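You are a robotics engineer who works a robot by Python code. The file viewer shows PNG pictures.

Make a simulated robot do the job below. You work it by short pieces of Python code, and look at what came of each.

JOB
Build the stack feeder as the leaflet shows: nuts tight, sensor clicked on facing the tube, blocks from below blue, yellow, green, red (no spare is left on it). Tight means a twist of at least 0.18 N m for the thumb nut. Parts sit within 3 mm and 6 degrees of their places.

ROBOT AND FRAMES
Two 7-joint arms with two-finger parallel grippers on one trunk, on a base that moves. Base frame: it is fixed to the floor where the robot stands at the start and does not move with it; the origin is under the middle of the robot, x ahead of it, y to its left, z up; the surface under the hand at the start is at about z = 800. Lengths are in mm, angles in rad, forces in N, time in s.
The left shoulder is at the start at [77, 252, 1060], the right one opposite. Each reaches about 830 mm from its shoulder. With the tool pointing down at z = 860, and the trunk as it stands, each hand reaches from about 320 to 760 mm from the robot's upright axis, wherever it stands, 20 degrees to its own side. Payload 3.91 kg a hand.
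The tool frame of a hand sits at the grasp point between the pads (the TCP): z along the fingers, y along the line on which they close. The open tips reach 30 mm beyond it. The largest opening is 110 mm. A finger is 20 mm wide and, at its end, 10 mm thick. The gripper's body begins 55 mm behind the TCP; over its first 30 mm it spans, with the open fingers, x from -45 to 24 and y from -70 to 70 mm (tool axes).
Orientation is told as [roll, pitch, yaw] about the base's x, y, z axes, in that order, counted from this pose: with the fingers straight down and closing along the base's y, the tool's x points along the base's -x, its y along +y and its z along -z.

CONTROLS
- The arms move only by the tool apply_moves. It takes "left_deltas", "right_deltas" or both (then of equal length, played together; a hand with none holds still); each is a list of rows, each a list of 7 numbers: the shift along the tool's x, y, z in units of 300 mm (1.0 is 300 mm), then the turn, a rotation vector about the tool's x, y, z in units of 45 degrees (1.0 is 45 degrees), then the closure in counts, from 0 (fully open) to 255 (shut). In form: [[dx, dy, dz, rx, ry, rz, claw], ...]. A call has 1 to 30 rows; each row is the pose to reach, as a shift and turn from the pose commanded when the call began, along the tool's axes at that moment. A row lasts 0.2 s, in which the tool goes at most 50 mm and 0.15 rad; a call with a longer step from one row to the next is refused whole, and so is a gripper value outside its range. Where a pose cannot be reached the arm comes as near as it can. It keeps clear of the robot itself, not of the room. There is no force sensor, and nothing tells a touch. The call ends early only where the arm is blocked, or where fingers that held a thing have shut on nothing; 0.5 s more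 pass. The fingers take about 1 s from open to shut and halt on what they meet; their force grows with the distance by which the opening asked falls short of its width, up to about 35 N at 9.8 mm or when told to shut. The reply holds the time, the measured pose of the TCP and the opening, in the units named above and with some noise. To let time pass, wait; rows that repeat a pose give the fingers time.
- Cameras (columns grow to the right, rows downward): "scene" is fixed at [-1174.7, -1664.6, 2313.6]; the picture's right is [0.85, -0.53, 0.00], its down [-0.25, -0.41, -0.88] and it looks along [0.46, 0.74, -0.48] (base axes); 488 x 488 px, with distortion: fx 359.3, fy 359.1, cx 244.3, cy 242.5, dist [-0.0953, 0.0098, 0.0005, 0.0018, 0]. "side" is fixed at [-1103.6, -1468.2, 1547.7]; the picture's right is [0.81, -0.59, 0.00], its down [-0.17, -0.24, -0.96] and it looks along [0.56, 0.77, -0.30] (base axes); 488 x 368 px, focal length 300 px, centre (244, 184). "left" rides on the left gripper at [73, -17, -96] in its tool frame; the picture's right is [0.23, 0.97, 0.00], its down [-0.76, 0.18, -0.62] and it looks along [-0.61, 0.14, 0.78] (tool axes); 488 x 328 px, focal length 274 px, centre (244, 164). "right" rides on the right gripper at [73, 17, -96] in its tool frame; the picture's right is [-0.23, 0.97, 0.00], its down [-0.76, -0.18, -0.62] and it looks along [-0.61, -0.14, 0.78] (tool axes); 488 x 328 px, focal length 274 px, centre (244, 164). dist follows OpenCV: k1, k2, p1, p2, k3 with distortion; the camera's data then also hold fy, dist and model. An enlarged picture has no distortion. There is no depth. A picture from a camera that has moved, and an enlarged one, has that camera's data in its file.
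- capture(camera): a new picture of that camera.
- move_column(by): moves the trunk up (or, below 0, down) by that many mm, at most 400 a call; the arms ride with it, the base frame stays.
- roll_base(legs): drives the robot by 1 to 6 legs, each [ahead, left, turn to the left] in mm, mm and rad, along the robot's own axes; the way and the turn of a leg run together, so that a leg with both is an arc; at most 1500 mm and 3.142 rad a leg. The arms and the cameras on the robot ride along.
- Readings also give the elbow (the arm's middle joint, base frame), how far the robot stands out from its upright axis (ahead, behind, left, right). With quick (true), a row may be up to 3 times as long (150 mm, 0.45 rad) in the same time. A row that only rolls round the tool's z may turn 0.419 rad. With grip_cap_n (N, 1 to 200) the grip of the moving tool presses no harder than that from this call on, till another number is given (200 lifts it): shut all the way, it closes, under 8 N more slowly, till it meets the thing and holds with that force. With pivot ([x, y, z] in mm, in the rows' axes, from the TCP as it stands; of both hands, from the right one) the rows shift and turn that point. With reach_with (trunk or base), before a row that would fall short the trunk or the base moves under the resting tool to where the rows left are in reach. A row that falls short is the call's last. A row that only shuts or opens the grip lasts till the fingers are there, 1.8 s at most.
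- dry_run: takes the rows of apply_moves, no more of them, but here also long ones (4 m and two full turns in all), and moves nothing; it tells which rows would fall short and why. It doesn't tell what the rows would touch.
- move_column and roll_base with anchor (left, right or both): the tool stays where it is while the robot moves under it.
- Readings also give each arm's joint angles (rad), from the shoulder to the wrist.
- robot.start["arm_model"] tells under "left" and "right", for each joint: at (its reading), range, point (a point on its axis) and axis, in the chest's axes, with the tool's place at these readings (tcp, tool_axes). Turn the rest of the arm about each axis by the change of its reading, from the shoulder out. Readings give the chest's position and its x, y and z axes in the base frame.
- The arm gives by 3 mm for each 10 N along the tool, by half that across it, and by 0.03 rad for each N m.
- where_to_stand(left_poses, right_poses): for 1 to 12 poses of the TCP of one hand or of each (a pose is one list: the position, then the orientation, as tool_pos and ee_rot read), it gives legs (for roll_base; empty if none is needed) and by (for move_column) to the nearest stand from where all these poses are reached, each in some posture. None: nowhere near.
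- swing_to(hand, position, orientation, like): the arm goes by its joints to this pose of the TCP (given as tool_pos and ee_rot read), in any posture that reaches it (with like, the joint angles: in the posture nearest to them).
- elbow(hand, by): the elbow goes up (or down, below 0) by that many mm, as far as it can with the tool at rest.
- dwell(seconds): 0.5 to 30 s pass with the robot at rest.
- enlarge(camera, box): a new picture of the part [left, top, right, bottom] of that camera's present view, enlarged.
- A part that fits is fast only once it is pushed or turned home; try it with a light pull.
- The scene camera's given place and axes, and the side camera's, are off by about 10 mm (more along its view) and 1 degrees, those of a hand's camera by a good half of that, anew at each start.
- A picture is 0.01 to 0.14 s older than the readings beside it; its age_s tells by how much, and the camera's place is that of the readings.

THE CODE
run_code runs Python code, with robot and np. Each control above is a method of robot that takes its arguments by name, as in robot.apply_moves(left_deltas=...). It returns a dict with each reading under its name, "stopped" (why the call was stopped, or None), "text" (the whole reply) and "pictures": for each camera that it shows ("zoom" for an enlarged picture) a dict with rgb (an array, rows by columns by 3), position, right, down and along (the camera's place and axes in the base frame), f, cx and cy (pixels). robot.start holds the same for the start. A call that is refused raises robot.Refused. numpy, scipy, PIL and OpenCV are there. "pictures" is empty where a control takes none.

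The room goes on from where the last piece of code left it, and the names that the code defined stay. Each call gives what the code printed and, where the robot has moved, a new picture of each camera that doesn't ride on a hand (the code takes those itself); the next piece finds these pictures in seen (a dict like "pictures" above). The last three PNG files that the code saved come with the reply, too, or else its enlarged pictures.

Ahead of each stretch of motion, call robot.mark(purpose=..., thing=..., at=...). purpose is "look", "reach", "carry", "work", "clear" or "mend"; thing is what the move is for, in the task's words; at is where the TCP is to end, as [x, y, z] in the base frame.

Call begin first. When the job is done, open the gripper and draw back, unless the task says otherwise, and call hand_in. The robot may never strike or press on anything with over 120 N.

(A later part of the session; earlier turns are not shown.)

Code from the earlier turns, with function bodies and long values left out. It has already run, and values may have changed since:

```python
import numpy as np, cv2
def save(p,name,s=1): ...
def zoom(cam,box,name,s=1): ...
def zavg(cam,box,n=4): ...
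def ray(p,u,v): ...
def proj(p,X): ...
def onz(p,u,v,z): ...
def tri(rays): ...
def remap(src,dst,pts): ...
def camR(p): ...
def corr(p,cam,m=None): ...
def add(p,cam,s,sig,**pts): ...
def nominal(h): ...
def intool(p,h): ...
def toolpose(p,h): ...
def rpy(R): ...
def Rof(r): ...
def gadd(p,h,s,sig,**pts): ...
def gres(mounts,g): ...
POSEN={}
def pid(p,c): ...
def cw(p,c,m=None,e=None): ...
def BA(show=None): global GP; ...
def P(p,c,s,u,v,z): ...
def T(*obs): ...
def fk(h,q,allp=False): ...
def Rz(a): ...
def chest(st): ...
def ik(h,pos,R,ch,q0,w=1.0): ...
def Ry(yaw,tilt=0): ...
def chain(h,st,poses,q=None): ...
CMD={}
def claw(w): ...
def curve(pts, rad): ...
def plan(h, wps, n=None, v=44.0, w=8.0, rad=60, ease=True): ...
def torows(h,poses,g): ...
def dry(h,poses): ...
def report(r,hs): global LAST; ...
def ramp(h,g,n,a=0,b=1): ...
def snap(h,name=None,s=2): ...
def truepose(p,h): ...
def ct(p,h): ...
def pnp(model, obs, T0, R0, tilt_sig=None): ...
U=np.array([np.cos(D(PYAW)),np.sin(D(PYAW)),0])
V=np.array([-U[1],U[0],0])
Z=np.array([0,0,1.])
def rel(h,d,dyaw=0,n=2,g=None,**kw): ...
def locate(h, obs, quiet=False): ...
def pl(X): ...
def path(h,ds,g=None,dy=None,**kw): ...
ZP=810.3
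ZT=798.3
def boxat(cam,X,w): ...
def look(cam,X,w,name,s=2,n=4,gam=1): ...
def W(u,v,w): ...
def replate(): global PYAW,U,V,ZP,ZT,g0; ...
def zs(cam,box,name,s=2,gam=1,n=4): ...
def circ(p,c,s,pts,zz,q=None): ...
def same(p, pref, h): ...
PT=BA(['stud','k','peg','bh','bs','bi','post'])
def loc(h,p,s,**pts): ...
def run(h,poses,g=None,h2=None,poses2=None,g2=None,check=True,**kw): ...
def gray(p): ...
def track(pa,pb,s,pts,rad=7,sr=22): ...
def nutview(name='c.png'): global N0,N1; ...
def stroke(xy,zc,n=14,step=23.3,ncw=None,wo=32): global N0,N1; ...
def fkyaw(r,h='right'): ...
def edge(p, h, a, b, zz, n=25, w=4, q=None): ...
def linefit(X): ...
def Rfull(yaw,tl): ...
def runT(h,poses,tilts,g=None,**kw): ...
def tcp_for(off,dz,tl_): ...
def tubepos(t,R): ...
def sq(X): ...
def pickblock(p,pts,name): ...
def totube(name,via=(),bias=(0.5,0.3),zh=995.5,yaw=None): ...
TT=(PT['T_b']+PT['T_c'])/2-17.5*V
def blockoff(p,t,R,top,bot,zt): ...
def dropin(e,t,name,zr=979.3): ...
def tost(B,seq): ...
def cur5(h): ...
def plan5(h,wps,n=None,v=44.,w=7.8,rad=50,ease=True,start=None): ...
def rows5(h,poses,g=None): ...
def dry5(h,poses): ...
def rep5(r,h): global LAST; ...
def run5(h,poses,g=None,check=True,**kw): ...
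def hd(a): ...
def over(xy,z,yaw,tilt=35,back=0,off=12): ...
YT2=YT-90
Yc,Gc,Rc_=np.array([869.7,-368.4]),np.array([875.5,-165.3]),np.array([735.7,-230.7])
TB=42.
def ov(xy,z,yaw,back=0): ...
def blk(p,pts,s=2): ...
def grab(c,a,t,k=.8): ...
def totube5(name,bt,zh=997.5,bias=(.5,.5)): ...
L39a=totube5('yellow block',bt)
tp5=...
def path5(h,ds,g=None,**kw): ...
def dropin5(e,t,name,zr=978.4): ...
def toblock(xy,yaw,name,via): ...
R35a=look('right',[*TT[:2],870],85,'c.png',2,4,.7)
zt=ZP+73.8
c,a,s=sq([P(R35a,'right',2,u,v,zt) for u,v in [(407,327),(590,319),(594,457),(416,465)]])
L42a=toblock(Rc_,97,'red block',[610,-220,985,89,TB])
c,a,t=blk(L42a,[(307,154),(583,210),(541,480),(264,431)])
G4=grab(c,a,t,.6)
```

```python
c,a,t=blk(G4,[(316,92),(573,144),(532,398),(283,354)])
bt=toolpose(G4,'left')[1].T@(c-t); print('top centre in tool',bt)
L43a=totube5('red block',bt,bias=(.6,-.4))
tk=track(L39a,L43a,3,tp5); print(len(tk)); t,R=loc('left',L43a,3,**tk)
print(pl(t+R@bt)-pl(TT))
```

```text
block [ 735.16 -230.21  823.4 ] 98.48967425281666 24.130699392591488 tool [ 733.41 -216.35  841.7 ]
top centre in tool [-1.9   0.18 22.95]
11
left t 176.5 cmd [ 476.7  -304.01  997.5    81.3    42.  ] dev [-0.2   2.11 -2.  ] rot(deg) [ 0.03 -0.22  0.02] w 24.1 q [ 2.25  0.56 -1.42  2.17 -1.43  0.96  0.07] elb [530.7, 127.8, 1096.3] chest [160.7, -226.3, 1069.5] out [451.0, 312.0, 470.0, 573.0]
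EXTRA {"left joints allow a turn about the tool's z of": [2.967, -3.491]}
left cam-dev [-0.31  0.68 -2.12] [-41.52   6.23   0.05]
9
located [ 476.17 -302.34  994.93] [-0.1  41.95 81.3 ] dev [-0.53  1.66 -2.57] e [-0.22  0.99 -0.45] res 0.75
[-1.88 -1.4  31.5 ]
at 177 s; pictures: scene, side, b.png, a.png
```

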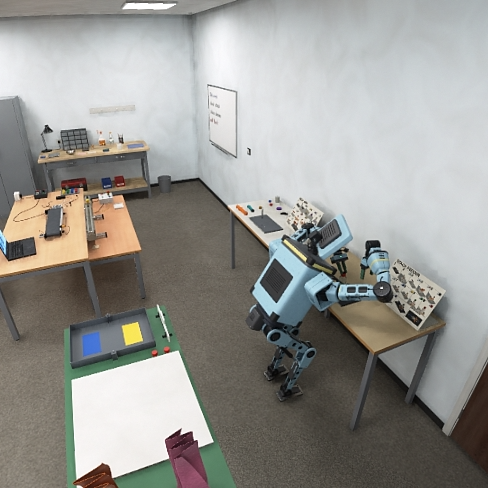

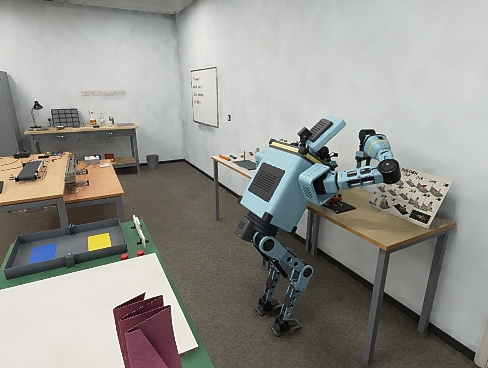

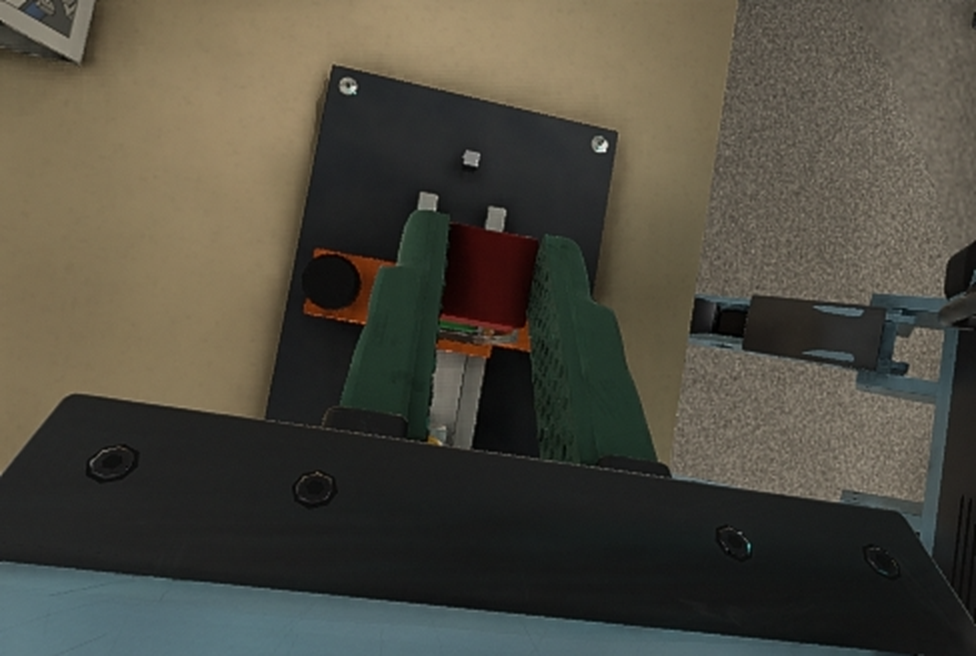

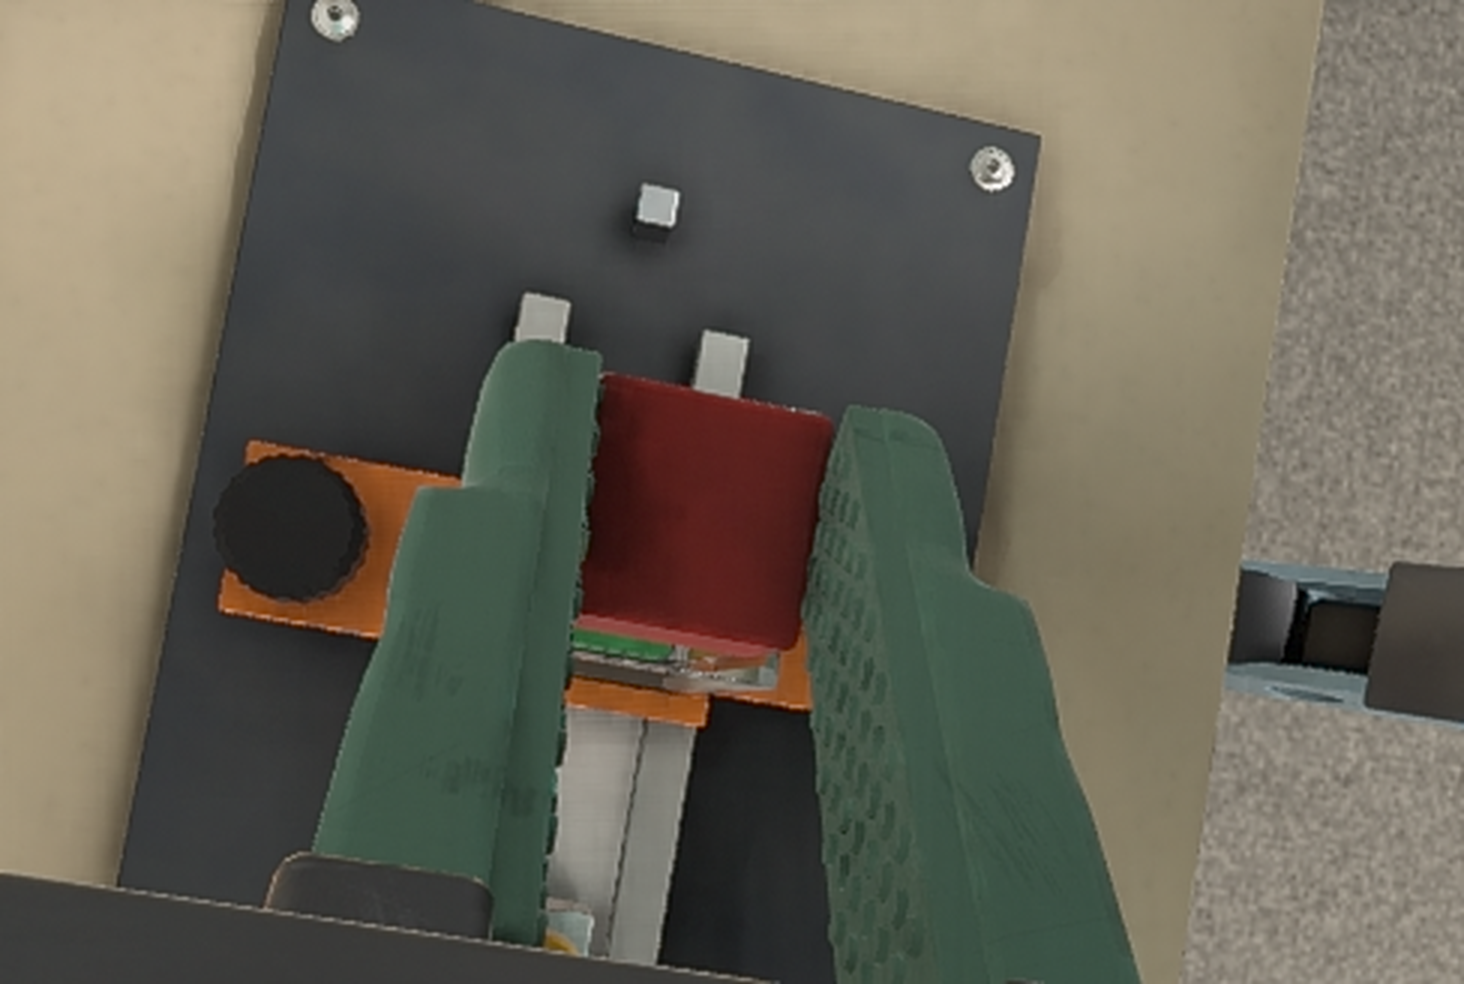

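```python
dropin5(-2.05*U-.3*V,t,'red block',zr=978.2)
R36a=look('right',[*TT[:2],880],85,'c.png',2,4,.7); look('scene',[526,38,830],50,'b.png',2,4,.7);
```

```text
left t 177.8 cmd [ 476.68 -306.08  980.77   81.3    42.  ] dev [ 1.52  1.38 -0.77] rot(deg) [ 0.03 -0.22  0.02] w 24.1 q [ 2.24  0.56 -1.46  2.18 -1.46  0.93  0.07] elb [532.8, 124.7, 1087.8] chest [161.3, -225.5, 1067.1] out [451.0, 312.0, 468.0, 573.0]
EXTRA {"left joints allow a turn about the tool's z of": [2.967, -2.967]}
left t 178.3 cmd [ 476.68 -306.08  980.77   81.3    42.  ] dev [ 1.42  1.38 -0.27] rot(deg) [ 0.03 -0.22  0.02] w 42.1 q [ 2.24  0.56 -1.46  2.18 -1.46  0.93  0.07] elb [532.8, 124.7, 1087.8] chest [161.3, -225.6, 1067.1] out [451.0, 312.0, 468.0, 573.0]
EXTRA {"left joints allow a turn about the tool's z of": [2.967, -2.967]}
at 178 s; pictures: scene, side, a.png, c.png, b.png
```

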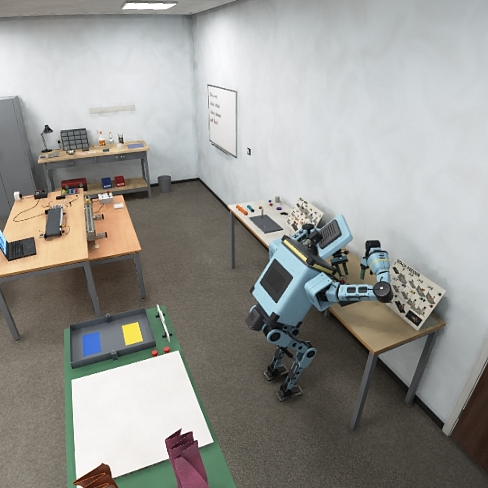

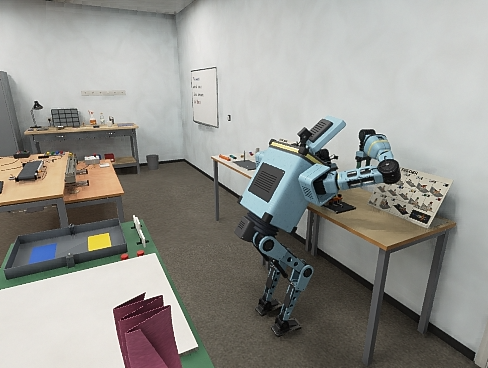

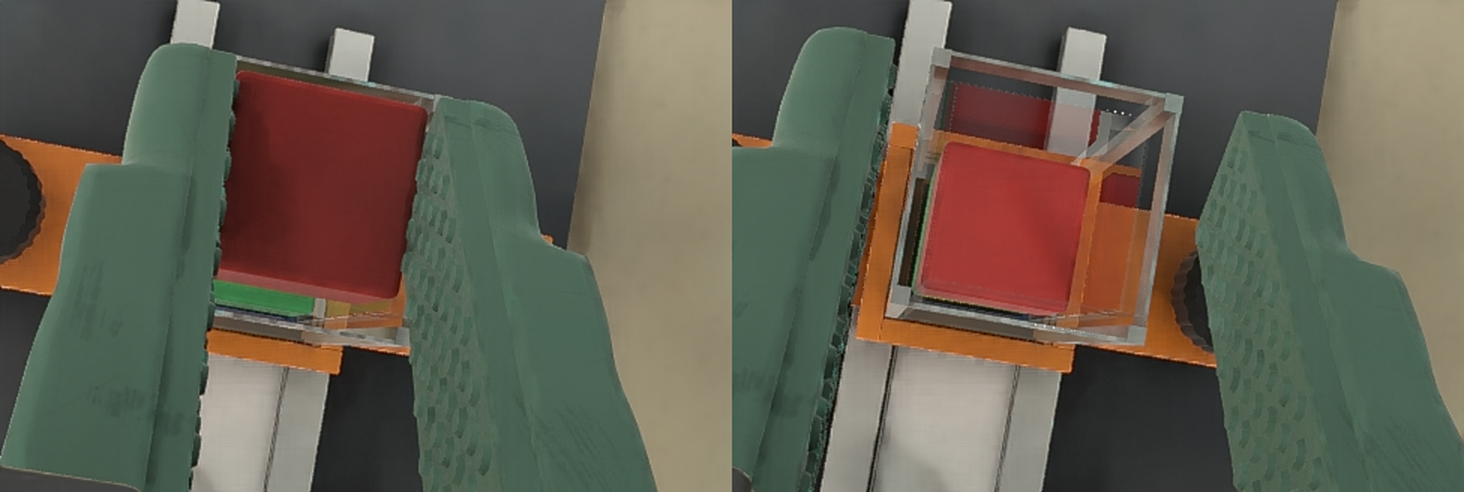

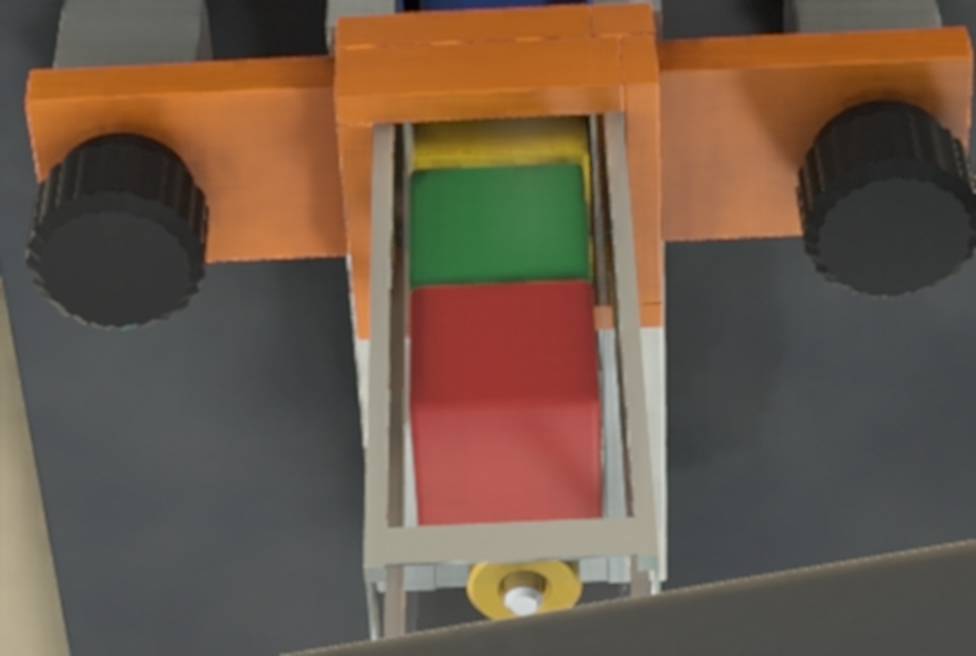

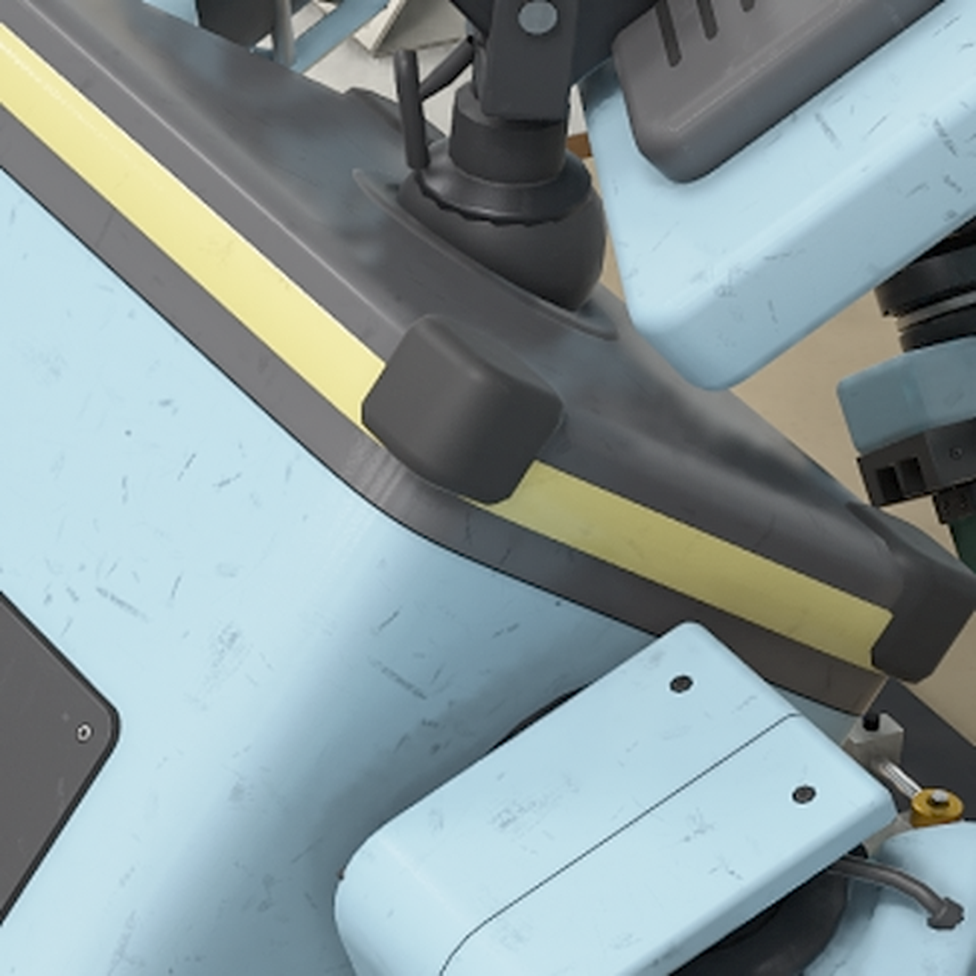

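```python
p=zavg('right',[0,0,130,87]); p2_=zavg('right',[0,55,130,142])
im=np.concatenate([np.rot90(p2_['rgb'],-1),np.rot90(p['rgb'],-1)],1); save({'rgb':im},'c.png',2)
Wc=np.array([526.4,37.8])
robot.mark(purpose='reach',thing='weight',at=[526.4,37.8,872.])
ps=plan5('left',[cur5('left')+[0,6,32,0,0],[512,-170,1000,83,8],[*Wc,960,85,0],[*Wc,908,85,0]],rad=30)
print(ps); run5('left',ps,ramp('left',claw(40),len(ps)))
L44=snap('left','a.png',2); L44a=look('left',[*Wc,828],150,'b.png',2,4,.7)
```

```text
[[ 477.25 -300.25 1000.55   81.33   41.46]
 [ 484.66 -270.71 1009.88   81.68   34.32]
 [ 492.31 -242.52 1007.12   82.05   26.95]
 [ 499.97 -214.32 1004.35   82.42   19.58]
 [ 507.68 -184.55 1001.25   82.8    12.21]
 [ 513.74 -144.34  995.05   83.25    7.05]
 [ 516.6  -103.56  987.21   83.64    5.44]
 [ 519.43  -62.77  979.36   84.03    3.87]
 [ 522.26  -21.99  971.51   84.42    2.3 ]
 [ 525.06   18.52  962.6    84.81    0.74]
 [ 526.4    37.8   928.81   85.      0.  ]
 [ 526.4    37.8   908.     85.      0.  ]]
left t 181.2 cmd [526.4  37.8 908.   85.    0. ] dev [-0.6 -1.  -1. ] rot(deg) [0.12 0.05 0.03] w 39.0 q [ 2.35  1.29 -1.66  2.32 -1.45  1.62 -0.47] elb [382.5, 308.1, 1080.3] chest [160.9, -225.6, 1068.5] out [449.0, 312.0, 630.0, 573.0]
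EXTRA {"left joints allow a turn about the tool's z of": [2.443, -3.491]}
left cam-dev [-1.68  1.08 -1.08] [0.   0.11 0.17]
at 181 s; pictures: scene, side, c.png, a.png, b.png
```

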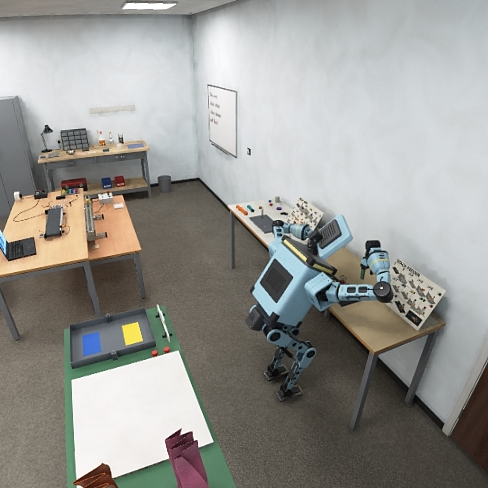

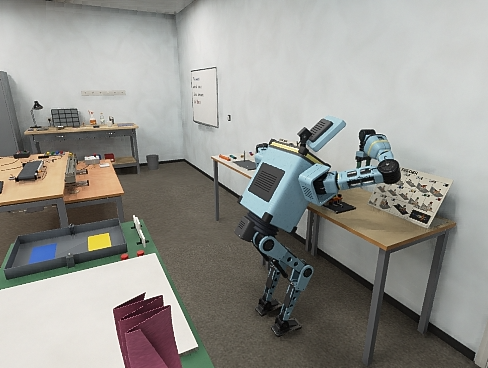

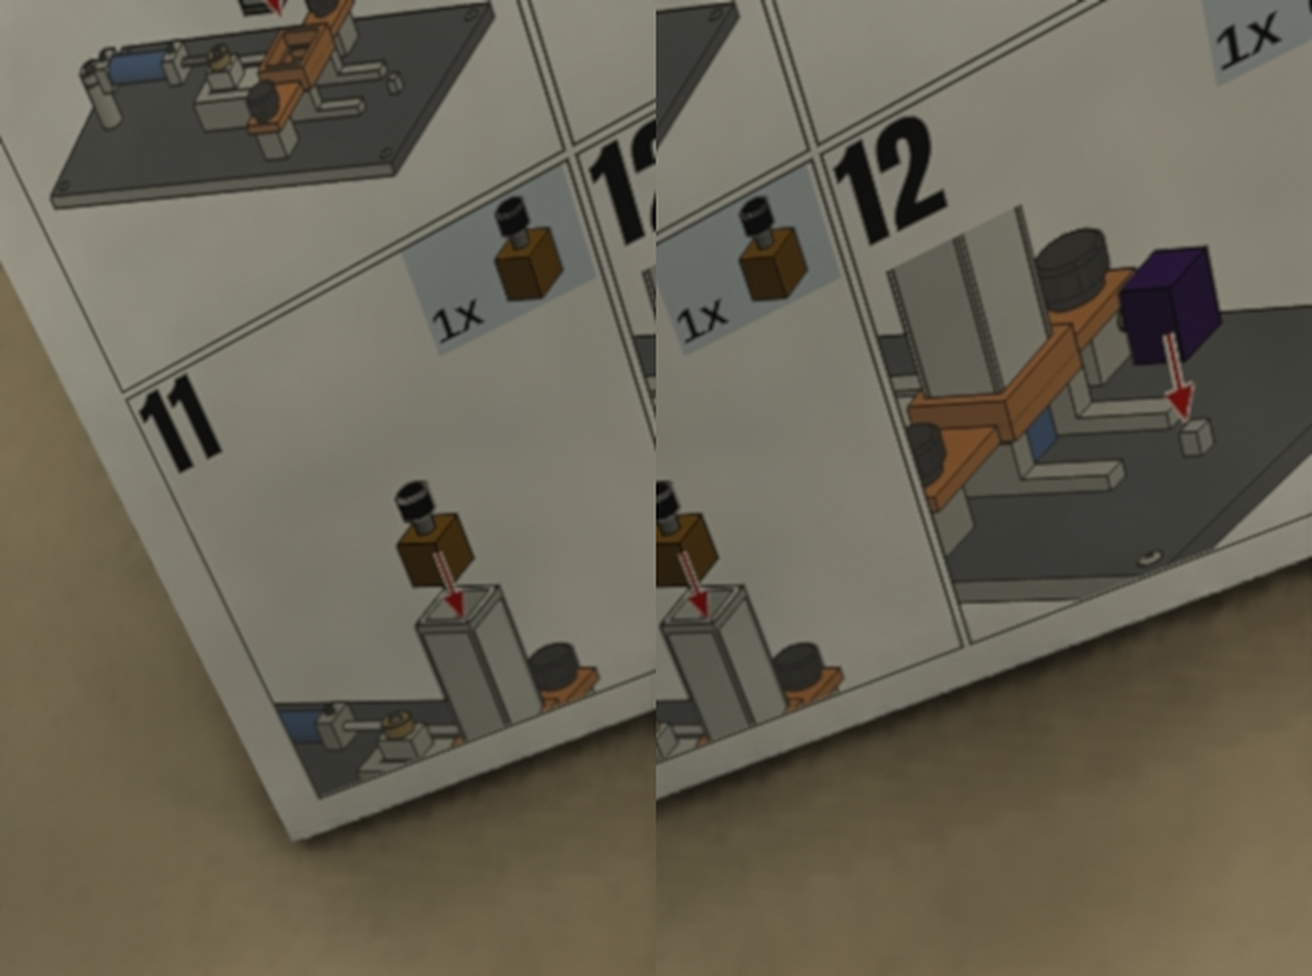

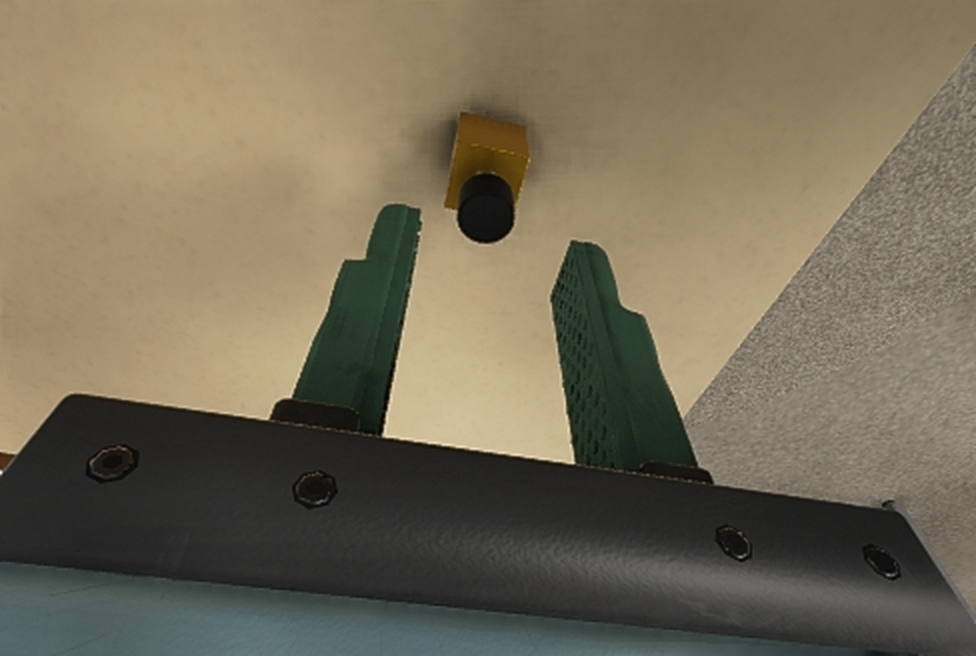

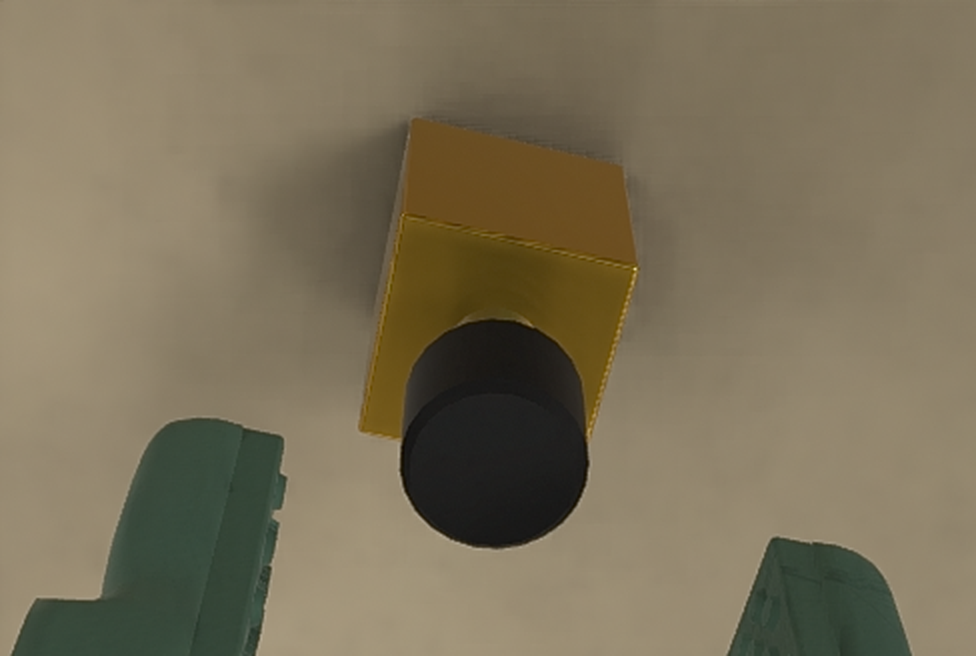

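```python
b=[P(L44a,'left',2,u,v,ZT) for u,v in [(413,118),(622,166)]]; print(b,np.linalg.norm(b[0]-b[1]),np.degrees(np.arctan2(*(b[0]-b[1])[1::-1])))
for zt in (822,824,826,828):
    tp_=[P(L44a,'left',2,u,v,zt) for u,v in [(402,212),(638,266),(358,432),(590,440)]]
    print(zt,tp_[:3],np.linalg.norm(tp_[0]-tp_[1]),np.linalg.norm(tp_[0]-tp_[2]),np.degrees(np.arctan2(*(tp_[0]-tp_[1])[1::-1])),np.degrees(np.arctan2(*(tp_[2]-tp_[0])[1::-1])),np.degrees(np.arctan2(*(tp_[3]-tp_[1])[1::-1])),(tp_[1]+tp_[2])/2)
for zt in (850,853,856,859): print(zt,P(L44a,'left',2,495,470,zt),np.linalg.norm(P(L44a,'left',2,400,460,zt-1)-P(L44a,'left',2,590,462,zt-1)))
for zt in (836,839,842,845): print(zt,P(L44a,'left',2,495,319,zt))
print(toolpose(L44a,'left')[0])
```

```text
[array([536.76,  27.06, 798.8 ]), array([512.37,  29.12, 798.8 ])] 24.471201102214238 -4.821120194053473
822 [array([536.82,  29.17, 822.  ]), array([511.49,  31.48, 822.  ]), array([539.14,  54.76, 822.  ])] 25.43721238338754 25.693922677516927 -5.206837777127398 84.80569402183102 85.56731628563651 [525.32  43.12 822.  ]
824 [array([536.81,  28.42, 824.  ]), array([511.76,  30.7 , 824.  ]), array([539.11,  53.73, 824.  ])] 25.159767283162022 25.413677623734657 -5.206837777127392 84.80569402183136 85.56731628563622 [525.44  42.21 824.  ]
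826 [array([536.81,  27.66, 826.  ]), array([512.03,  29.92, 826.  ]), array([539.08,  52.69, 826.  ])] 24.882322182936395 25.133432569952383 -5.206837777127409 84.80569402183116 85.56731628563625 [525.56  41.31 826.  ]
828 [array([536.8 ,  26.91, 828.  ]), array([512.3 ,  29.14, 828.  ]), array([539.05,  51.66, 828.  ])] 24.60487708271065 24.853187516170124 -5.206837777127385 84.80569402183124 85.56731628563661 [525.68  40.4  828.  ]
850 [525.21  42.5  850.  ] 18.463007532901283
853 [525.43  40.91 853.  ] 18.108784248759427
856 [525.64  39.32 856.  ] 17.754560964617575
859 [525.86  37.73 859.  ] 17.400337680475833
836 [526.49  33.34 836.  ]
839 [526.66  32.04 839.  ]
842 [526.84  30.74 842.  ]
845 [527.01  29.44 845.  ]
[524.72  38.88 906.92]
at 181 s; pictures: none, as the robot has not moved
```

```python
t=toolpose(L44a,'left')[0]; e=np.array([525.7,40.3])-t[:2]
ps=plan5('left',[np.r_[CMD['left'][0][:2]+.8*e,872.3,85,0]],n=3)
run5('left',np.r_[ps,ps[-1:]],[claw(32)]*len(ps)+[255],grip_cap_n=25)
snap('left'); G5=zs('left',[170,70,340,184],'a.png',2,.7)
```

```text
left t 183.2 cmd [527.18  38.94 872.3   85.     0.  ] dev [ 0.62 -1.34  0.9 ] rot(deg) [0.12 0.05 0.03] w 17.3 q [ 2.27  1.29 -1.69  2.32 -1.54  1.55 -0.48] elb [381.0, 308.9, 1069.0] chest [161.0, -225.6, 1068.5] out [449.0, 312.0, 631.0, 573.0]
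EXTRA {"left joints allow a turn about the tool's z of": [2.443, -3.491]}
left cam-dev [-0.41 -0.22  0.65] [-0.03 -0.01  0.14]
at 183 s; pictures: scene, side, a.png
```

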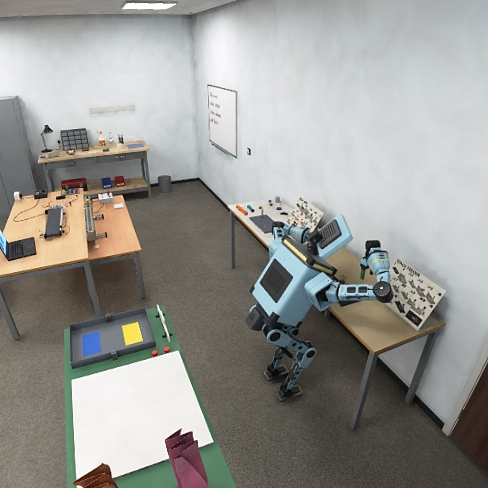

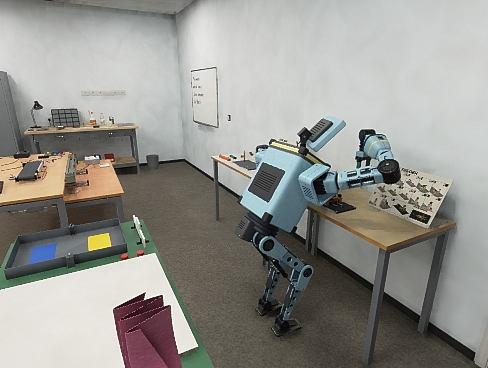

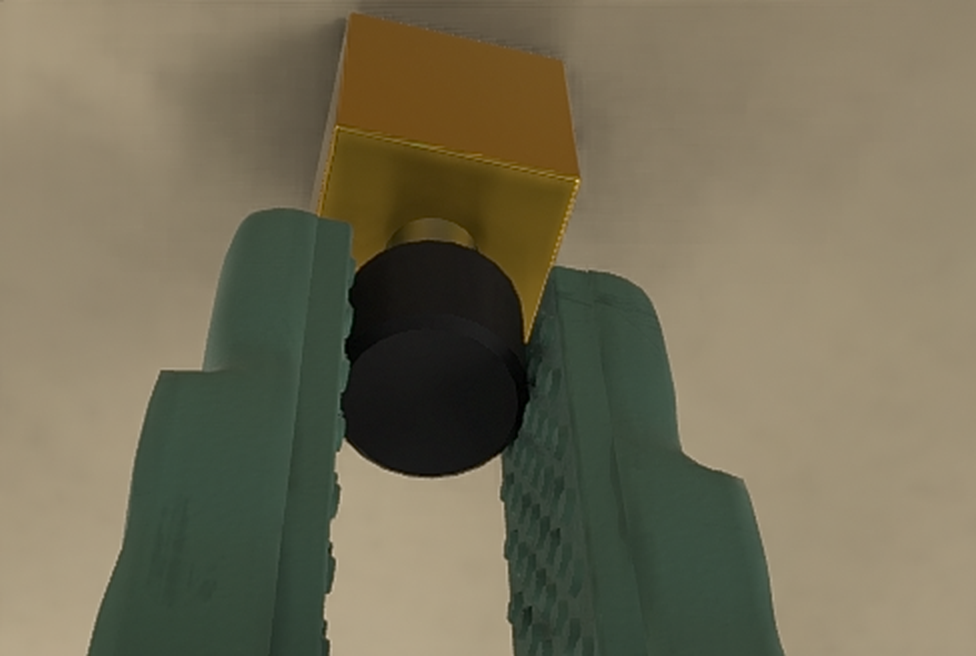

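```python
t,R=toolpose(G5,'left'); b=np.array([P(G5,'left',2,u,v,ZT) for u,v in [(350,12),(563,60)]]); tq=np.array([P(G5,'left',2,u,v,828.3) for u,v in [(335,125),(580,179)]])
print((b-t)@R,(tq-t)@R)
wb=((b-t)@R).mean(0)-[12.25,0,0]; print(wb)
tg=TT[:2]+(.35*U-.4*V)[:2]-(Ry(YT2)@wb)[:2]-[.3,.5]; zh=TT[2]+wb[2]+7
robot.mark(purpose='carry',thing='weight',at=[float(tg[0]),float(tg[1]),983.])
p0=CMD['left'][0]
ps=plan5('left',[[*p0[:2],945,85,0],[508,-90,1030,83.5,0],[*tg,zh+16,YT2,0],[*tg,zh+3,YT2,0]],rad=40,v=42); ps=np.r_[ps,[[*tg,zh,YT2,0]]]; print(ps)
run5('left',ps); snap('left','b.png',2); L45a=zs('left',[130,0,370,161],'a.png',3,.7)
```

```text
[[ 11.85 -11.75  74.17]
 [ 11.77  12.86  74.16]] [[ 11.89 -12.11  44.66]
 [ 11.67  12.58  44.66]]
[-0.44  0.56 74.16]
[[ 527.18   38.94  893.16   85.      0.  ]
 [ 526.38   33.52  934.17   84.94    0.  ]
 [ 522.5     7.43  965.68   84.63    0.  ]
 [ 517.36  -27.1   988.53   84.23    0.  ]
 [ 512.21  -61.73 1011.21   83.83    0.  ]
 [ 506.63  -99.61 1027.41   83.42    0.  ]
 [ 500.69 -140.47 1032.7    83.02    0.  ]
 [ 494.71 -181.7  1034.9    82.62    0.  ]
 [ 488.74 -222.93 1037.1    82.23    0.  ]
 [ 482.77 -264.16 1039.31   81.83    0.  ]
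 [ 476.79 -305.4  1040.     81.43    0.  ]
 [ 474.75 -319.47 1029.26   81.3     0.  ]
 [ 474.75 -319.47 1026.26   81.3     0.  ]]
left t 186.1 cmd [ 474.75 -319.47 1026.26   81.3     0.  ] dev [ 0.45 -0.83  0.74] rot(deg) [ 0.03 -0.18  0.23] w 17.3 q [ 2.57  0.12 -1.53  1.75 -1.13  1.58  0.07] elb [516.9, -17.7, 1200.4] chest [161.1, -225.6, 1068.7] out [460.0, 312.0, 323.0, 573.0]
EXTRA {"left joints allow a turn about the tool's z of": [3.142, -2.094]}
left cam-dev [-0.35  1.1   1.15] [ 0.01 -0.06  0.25]
at 186 s; pictures: scene, side, b.png, a.png
```

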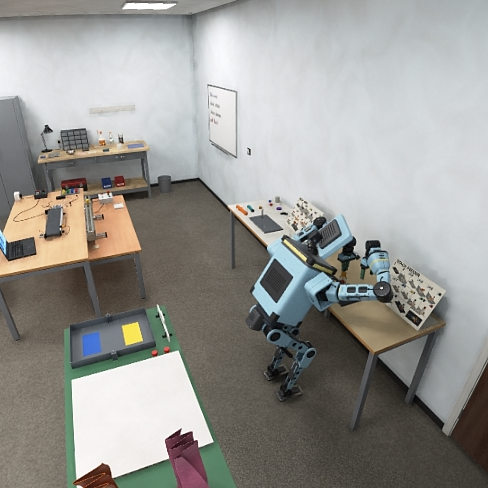

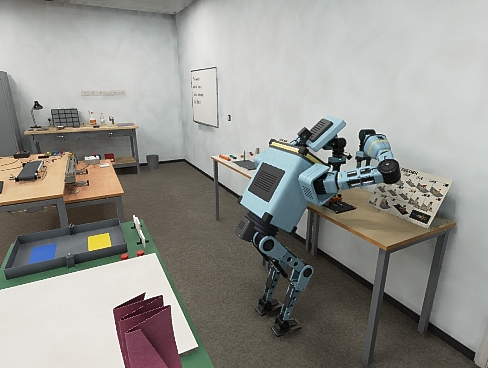

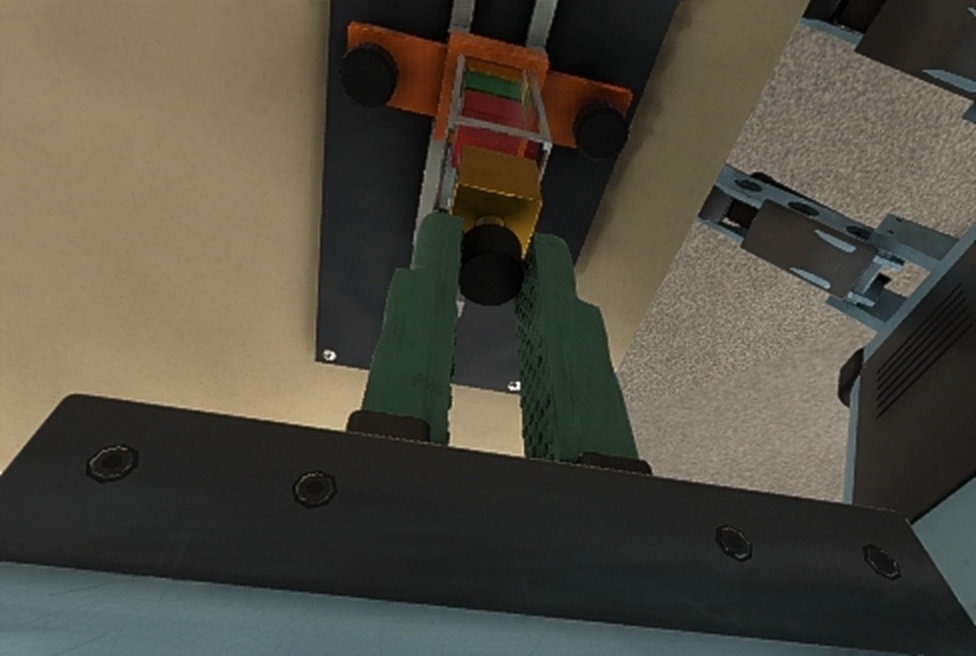

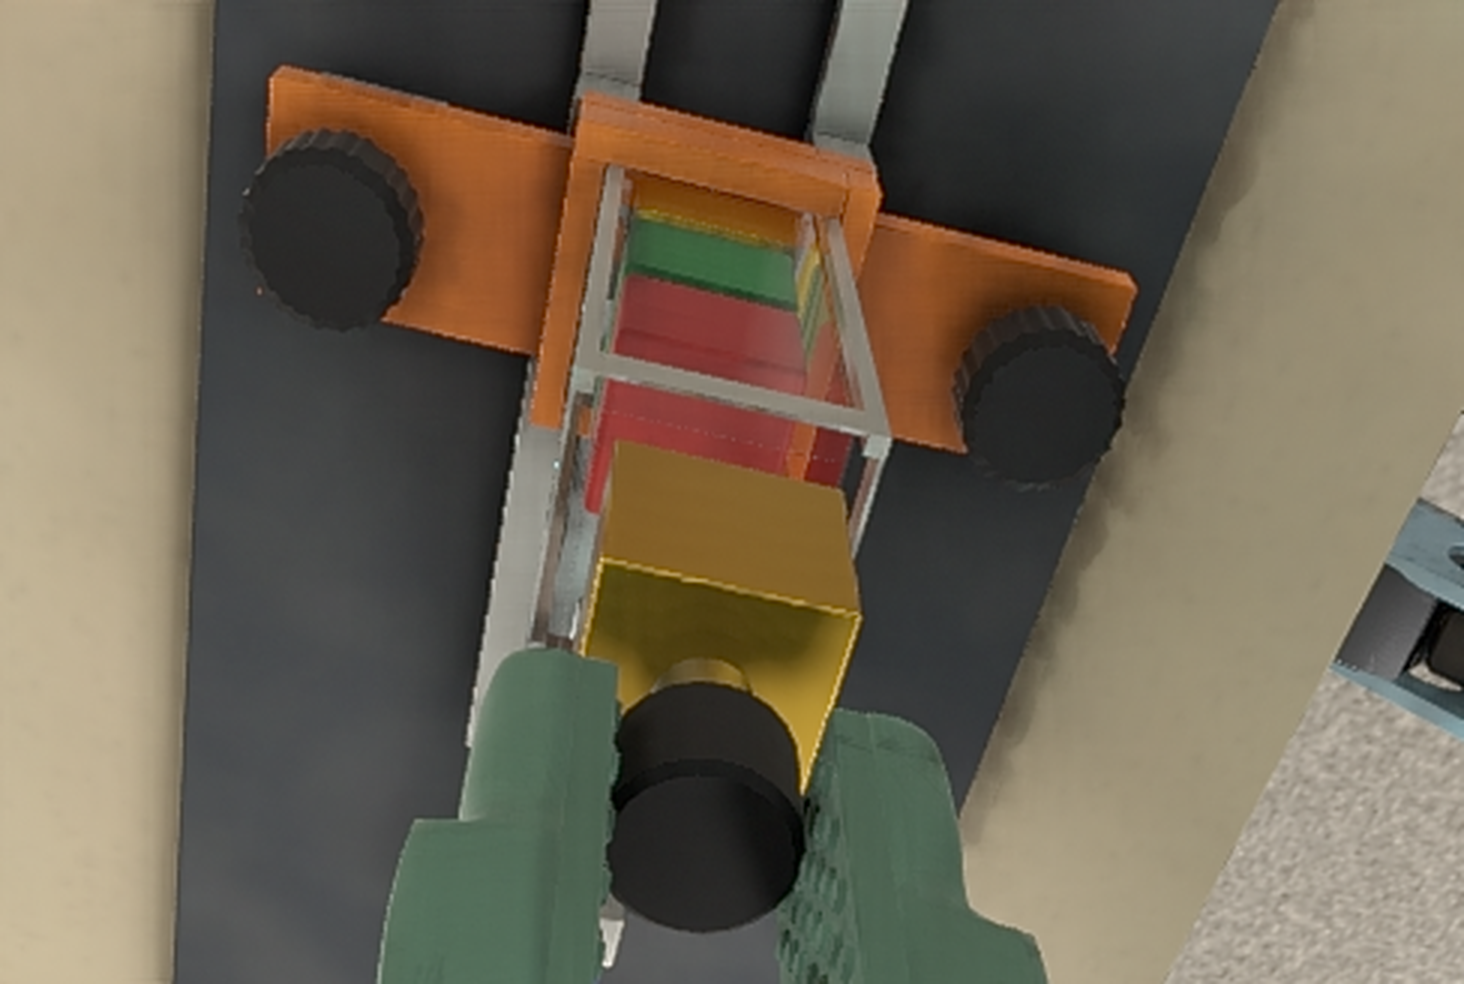

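```python
L45=robot.capture(camera='left')['pictures']['left']
q_=cw(L45a,'left')
for k in ['B_b','B_c','B_d','Bf_c','Bf_d','T_c','Bi_c','Bi_d']: print(k,proj(q_,PT[k])*3)
for k in ['sA','sB']: print(k,proj(cw(L45,'left'),PT[k])*2)
t,R=toolpose(L45a,'left')
rim=np.array([pl(P(L45a,'left',3,u,v,945.1))-pl(TT) for u,v in [(572,369),(892,438)]]); print(rim,rim.mean(0))
b=np.array([pl(P(L45a,'left',3,u,v,t[2]-74.16))-pl(TT) for u,v in [(616,441),(842,491)]]); print(b,b.mean(0))
print([onz(ct(L45a,'left'),u/3,v/3,74.16) for u,v in [(616,441),(842,491)]])
```

```text
B_b [527.6 408.9]
B_c [578.02 105.17]
B_d [882.91 179.92]
Bf_c [269.91  61.04]
Bf_d [1139.21  275.91]
T_c [570.83 343.52]
Bi_c [606.2  151.09]
Bi_d [838.69 207.64]
sA [514.26 383.41]
sB [328.7  352.29]
[[ 15.29  17.1    0.  ]
 [ 15.96 -18.38   0.  ]] [15.62 -0.64  0.  ]
[[ 11.83  11.29   8.15]
 [ 12.04 -13.28   8.15]] [11.94 -0.99  8.15]
[array([ 11.65, -11.7 ,  74.16]), array([11.67, 12.87, 74.16])]
at 186 s; pictures: none, as the robot has not moved
```

```python
t,R=locate('left',[(L45a,3,k,*uv) for k,uv in dict(B_b=(530,424),B_d=(882,194),Bf_c=(269,77),Bf_d=(1137,289),T_c=(572,369)).items()]+[(L45,2,'sA',514,385),(L45,2,'sB',329,355)])
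print(pl(t+R@wb)-pl(TT))
c=-1.5*U+.2*V; dz=t[2]-983.2
path5('left',[c-2*Z,c-8*Z,c-16*Z,c-30*Z,c-(dz-3)*Z,c-dz*Z])
snap('left'); L46a=zs('left',[130,0,370,161],'a.png',3,.7); R37a=look('right',[*TT[:2],890],85,'c.png',2,4,.7)
```

```text
located [ 474.63 -320.44 1026.61] [-0.02 -0.04 81.52] dev [-0.13 -0.97  0.35] e [ 0.22 -2.06 -0.8 ] res 1.82
[ 1.81 -0.57  7.35]
left t 187.6 cmd [ 475.18 -318.02  982.85   81.3     0.  ] dev [-2.88  0.02  0.75] rot(deg) [-0.05 -0.34  0.12] w 17.3 q [ 2.51  0.13 -1.58  1.82 -1.21  1.52  0.11] elb [523.8, -17.2, 1180.2] chest [160.9, -225.6, 1068.7] out [463.0, 312.0, 324.0, 573.0]
EXTRA {"left joints allow a turn about the tool's z of": [3.142, -3.142]}
left cam-dev [-1.78  0.1   2.74] [-0.13 -0.31  0.28]
at 188 s; pictures: scene, side, a.png, c.png
```

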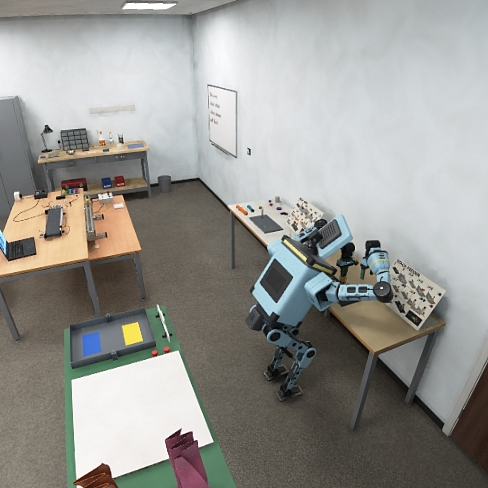

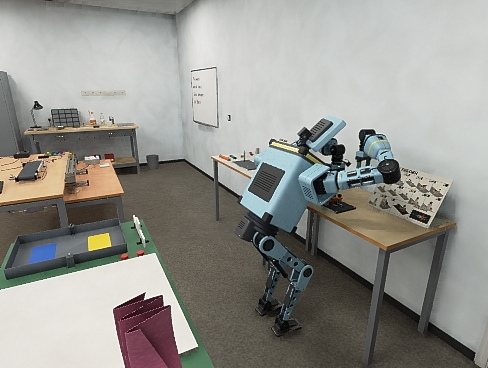

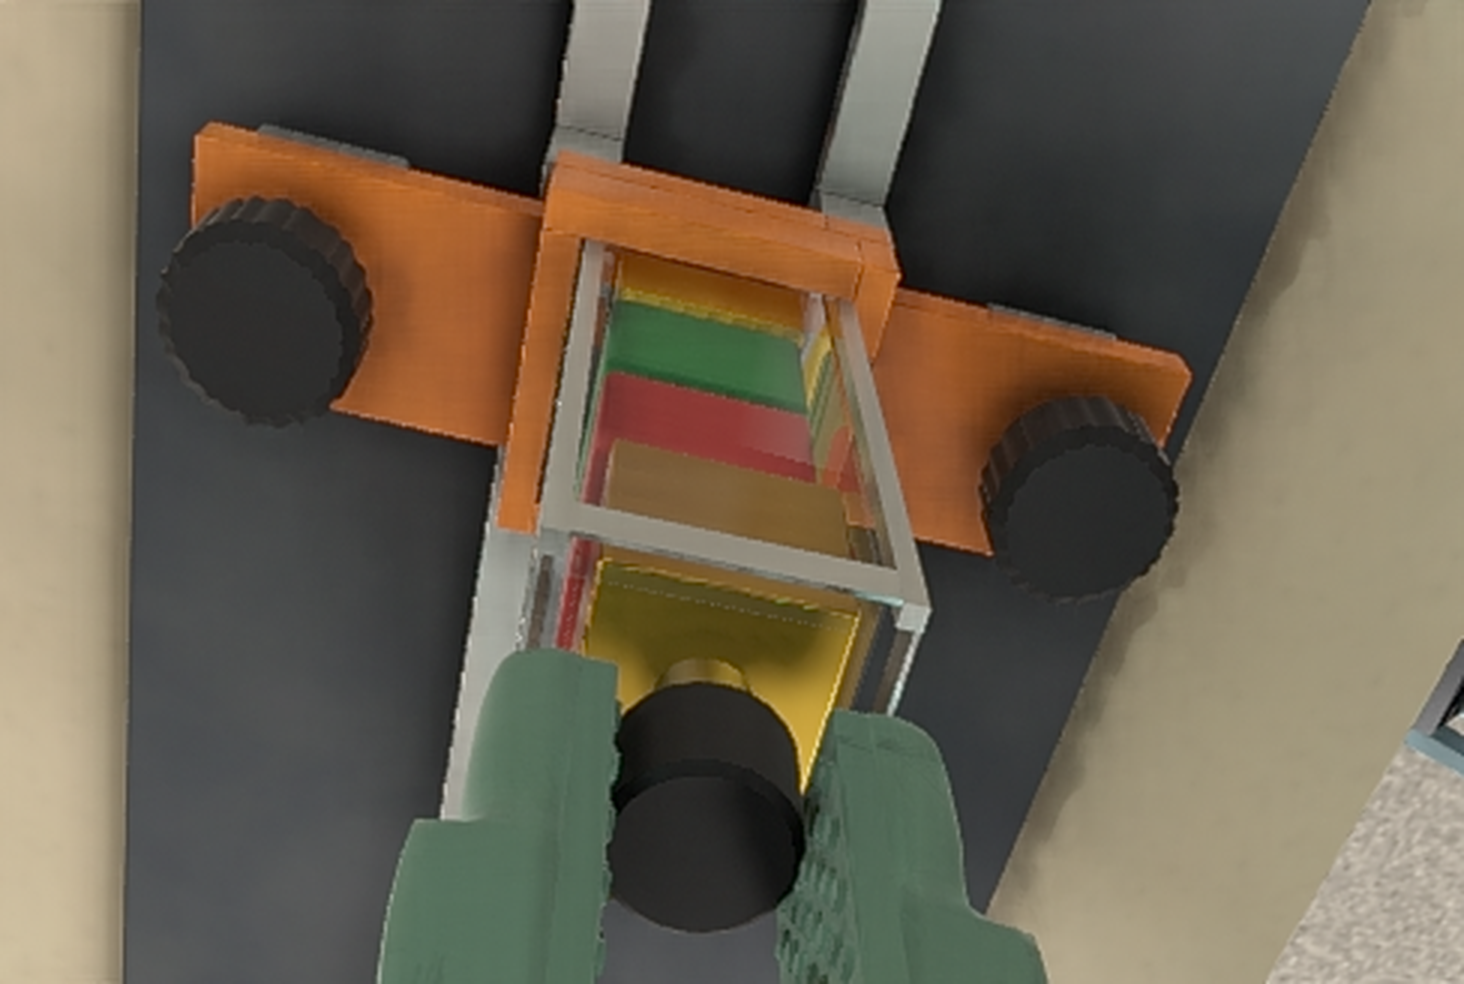

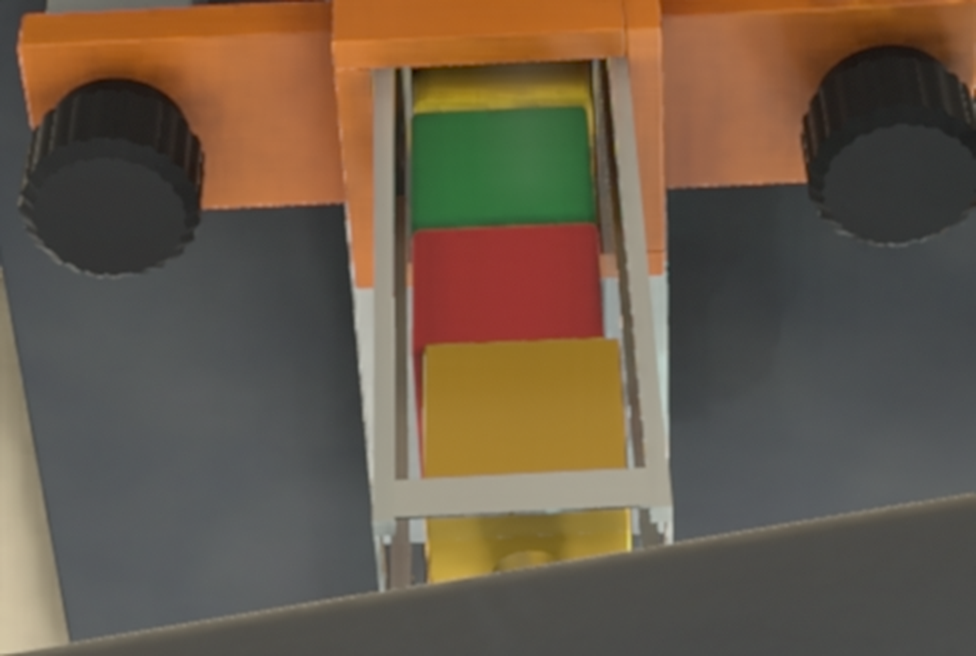

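```python
t,R=loc('left',L46a,3,B_b=(498,528),B_d=(902,274),B_c=(545,228),Bf_c=(194,137),Bf_d=(1192,376),T_c=(539,526))
print(pl(t+R@wb)-pl(TT))
POSEN.pop(pid(L46a,'left'))
t,R=loc('left',L46a,3,B_b=(498,528),Bf_c=(194,137),Bf_d=(1192,376),T_c=(539,526))
print(pl(t+R@wb)-pl(TT), 'TT',pl(TT), 'studs',pl((PT['studF']+PT['studN'])/2),'peg',pl(PT['peg']))
rim=np.array([pl(P(L46a,'left',3,u,v,945.1))-pl(TT) for u,v in [(539,526),(932,608)]]); print(rim,rim.mean(0))
```

```text
located [ 473.55 -320.29  985.06] [-0.09  0.15 81.49] dev [-1.63 -2.27  2.21] e [ 0.15 -2.37 -0.53] res 16.08
[  2.08  -1.57 -34.2 ]
located [ 473.68 -319.53  984.19] [-0.1   0.05 81.59] dev [-1.5  -1.51  1.34] e [ 0.28 -1.61 -1.4 ] res 3.43
[  1.19  -1.53 -35.07] TT [ 86.48   0.23 108.48] studs [85.72  0.12 20.9 ] peg [170.76   0.14 -14.49]
[[ 17.69  17.13   0.  ]
 [ 18.18 -18.29   0.  ]] [17.93 -0.58  0.  ]
at 188 s; pictures: none, as the robot has not moved
```

```python
c=-1.1*U+.9*V
path5('left',[c,c],[255,claw(40)],check=False)
snap('left'); L47a=zs('left',[130,0,370,161],'a.png',3,.7); R38a=look('right',[*TT[:2],868],100,'c.png',3,4,.7)
```

```text
left t 188.3 cmd [ 476.24 -317.07  982.85   81.3     0.  ] dev [-0.64 -1.83  0.35] rot(deg) [-0.03 -0.23  0.12] w 40.1 q [ 2.51  0.13 -1.58  1.82 -1.21  1.52  0.11] elb [527.6, -13.8, 1180.7] chest [161.0, -225.6, 1068.7] out [464.0, 312.0, 324.0, 573.0]
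EXTRA {"left joints allow a turn about the tool's z of": [3.142, -3.142]}
left cam-dev [-1.08 -0.74 -0.07] [-0.07 -0.19  0.16]
at 188 s; pictures: scene, side, a.png, c.png
```

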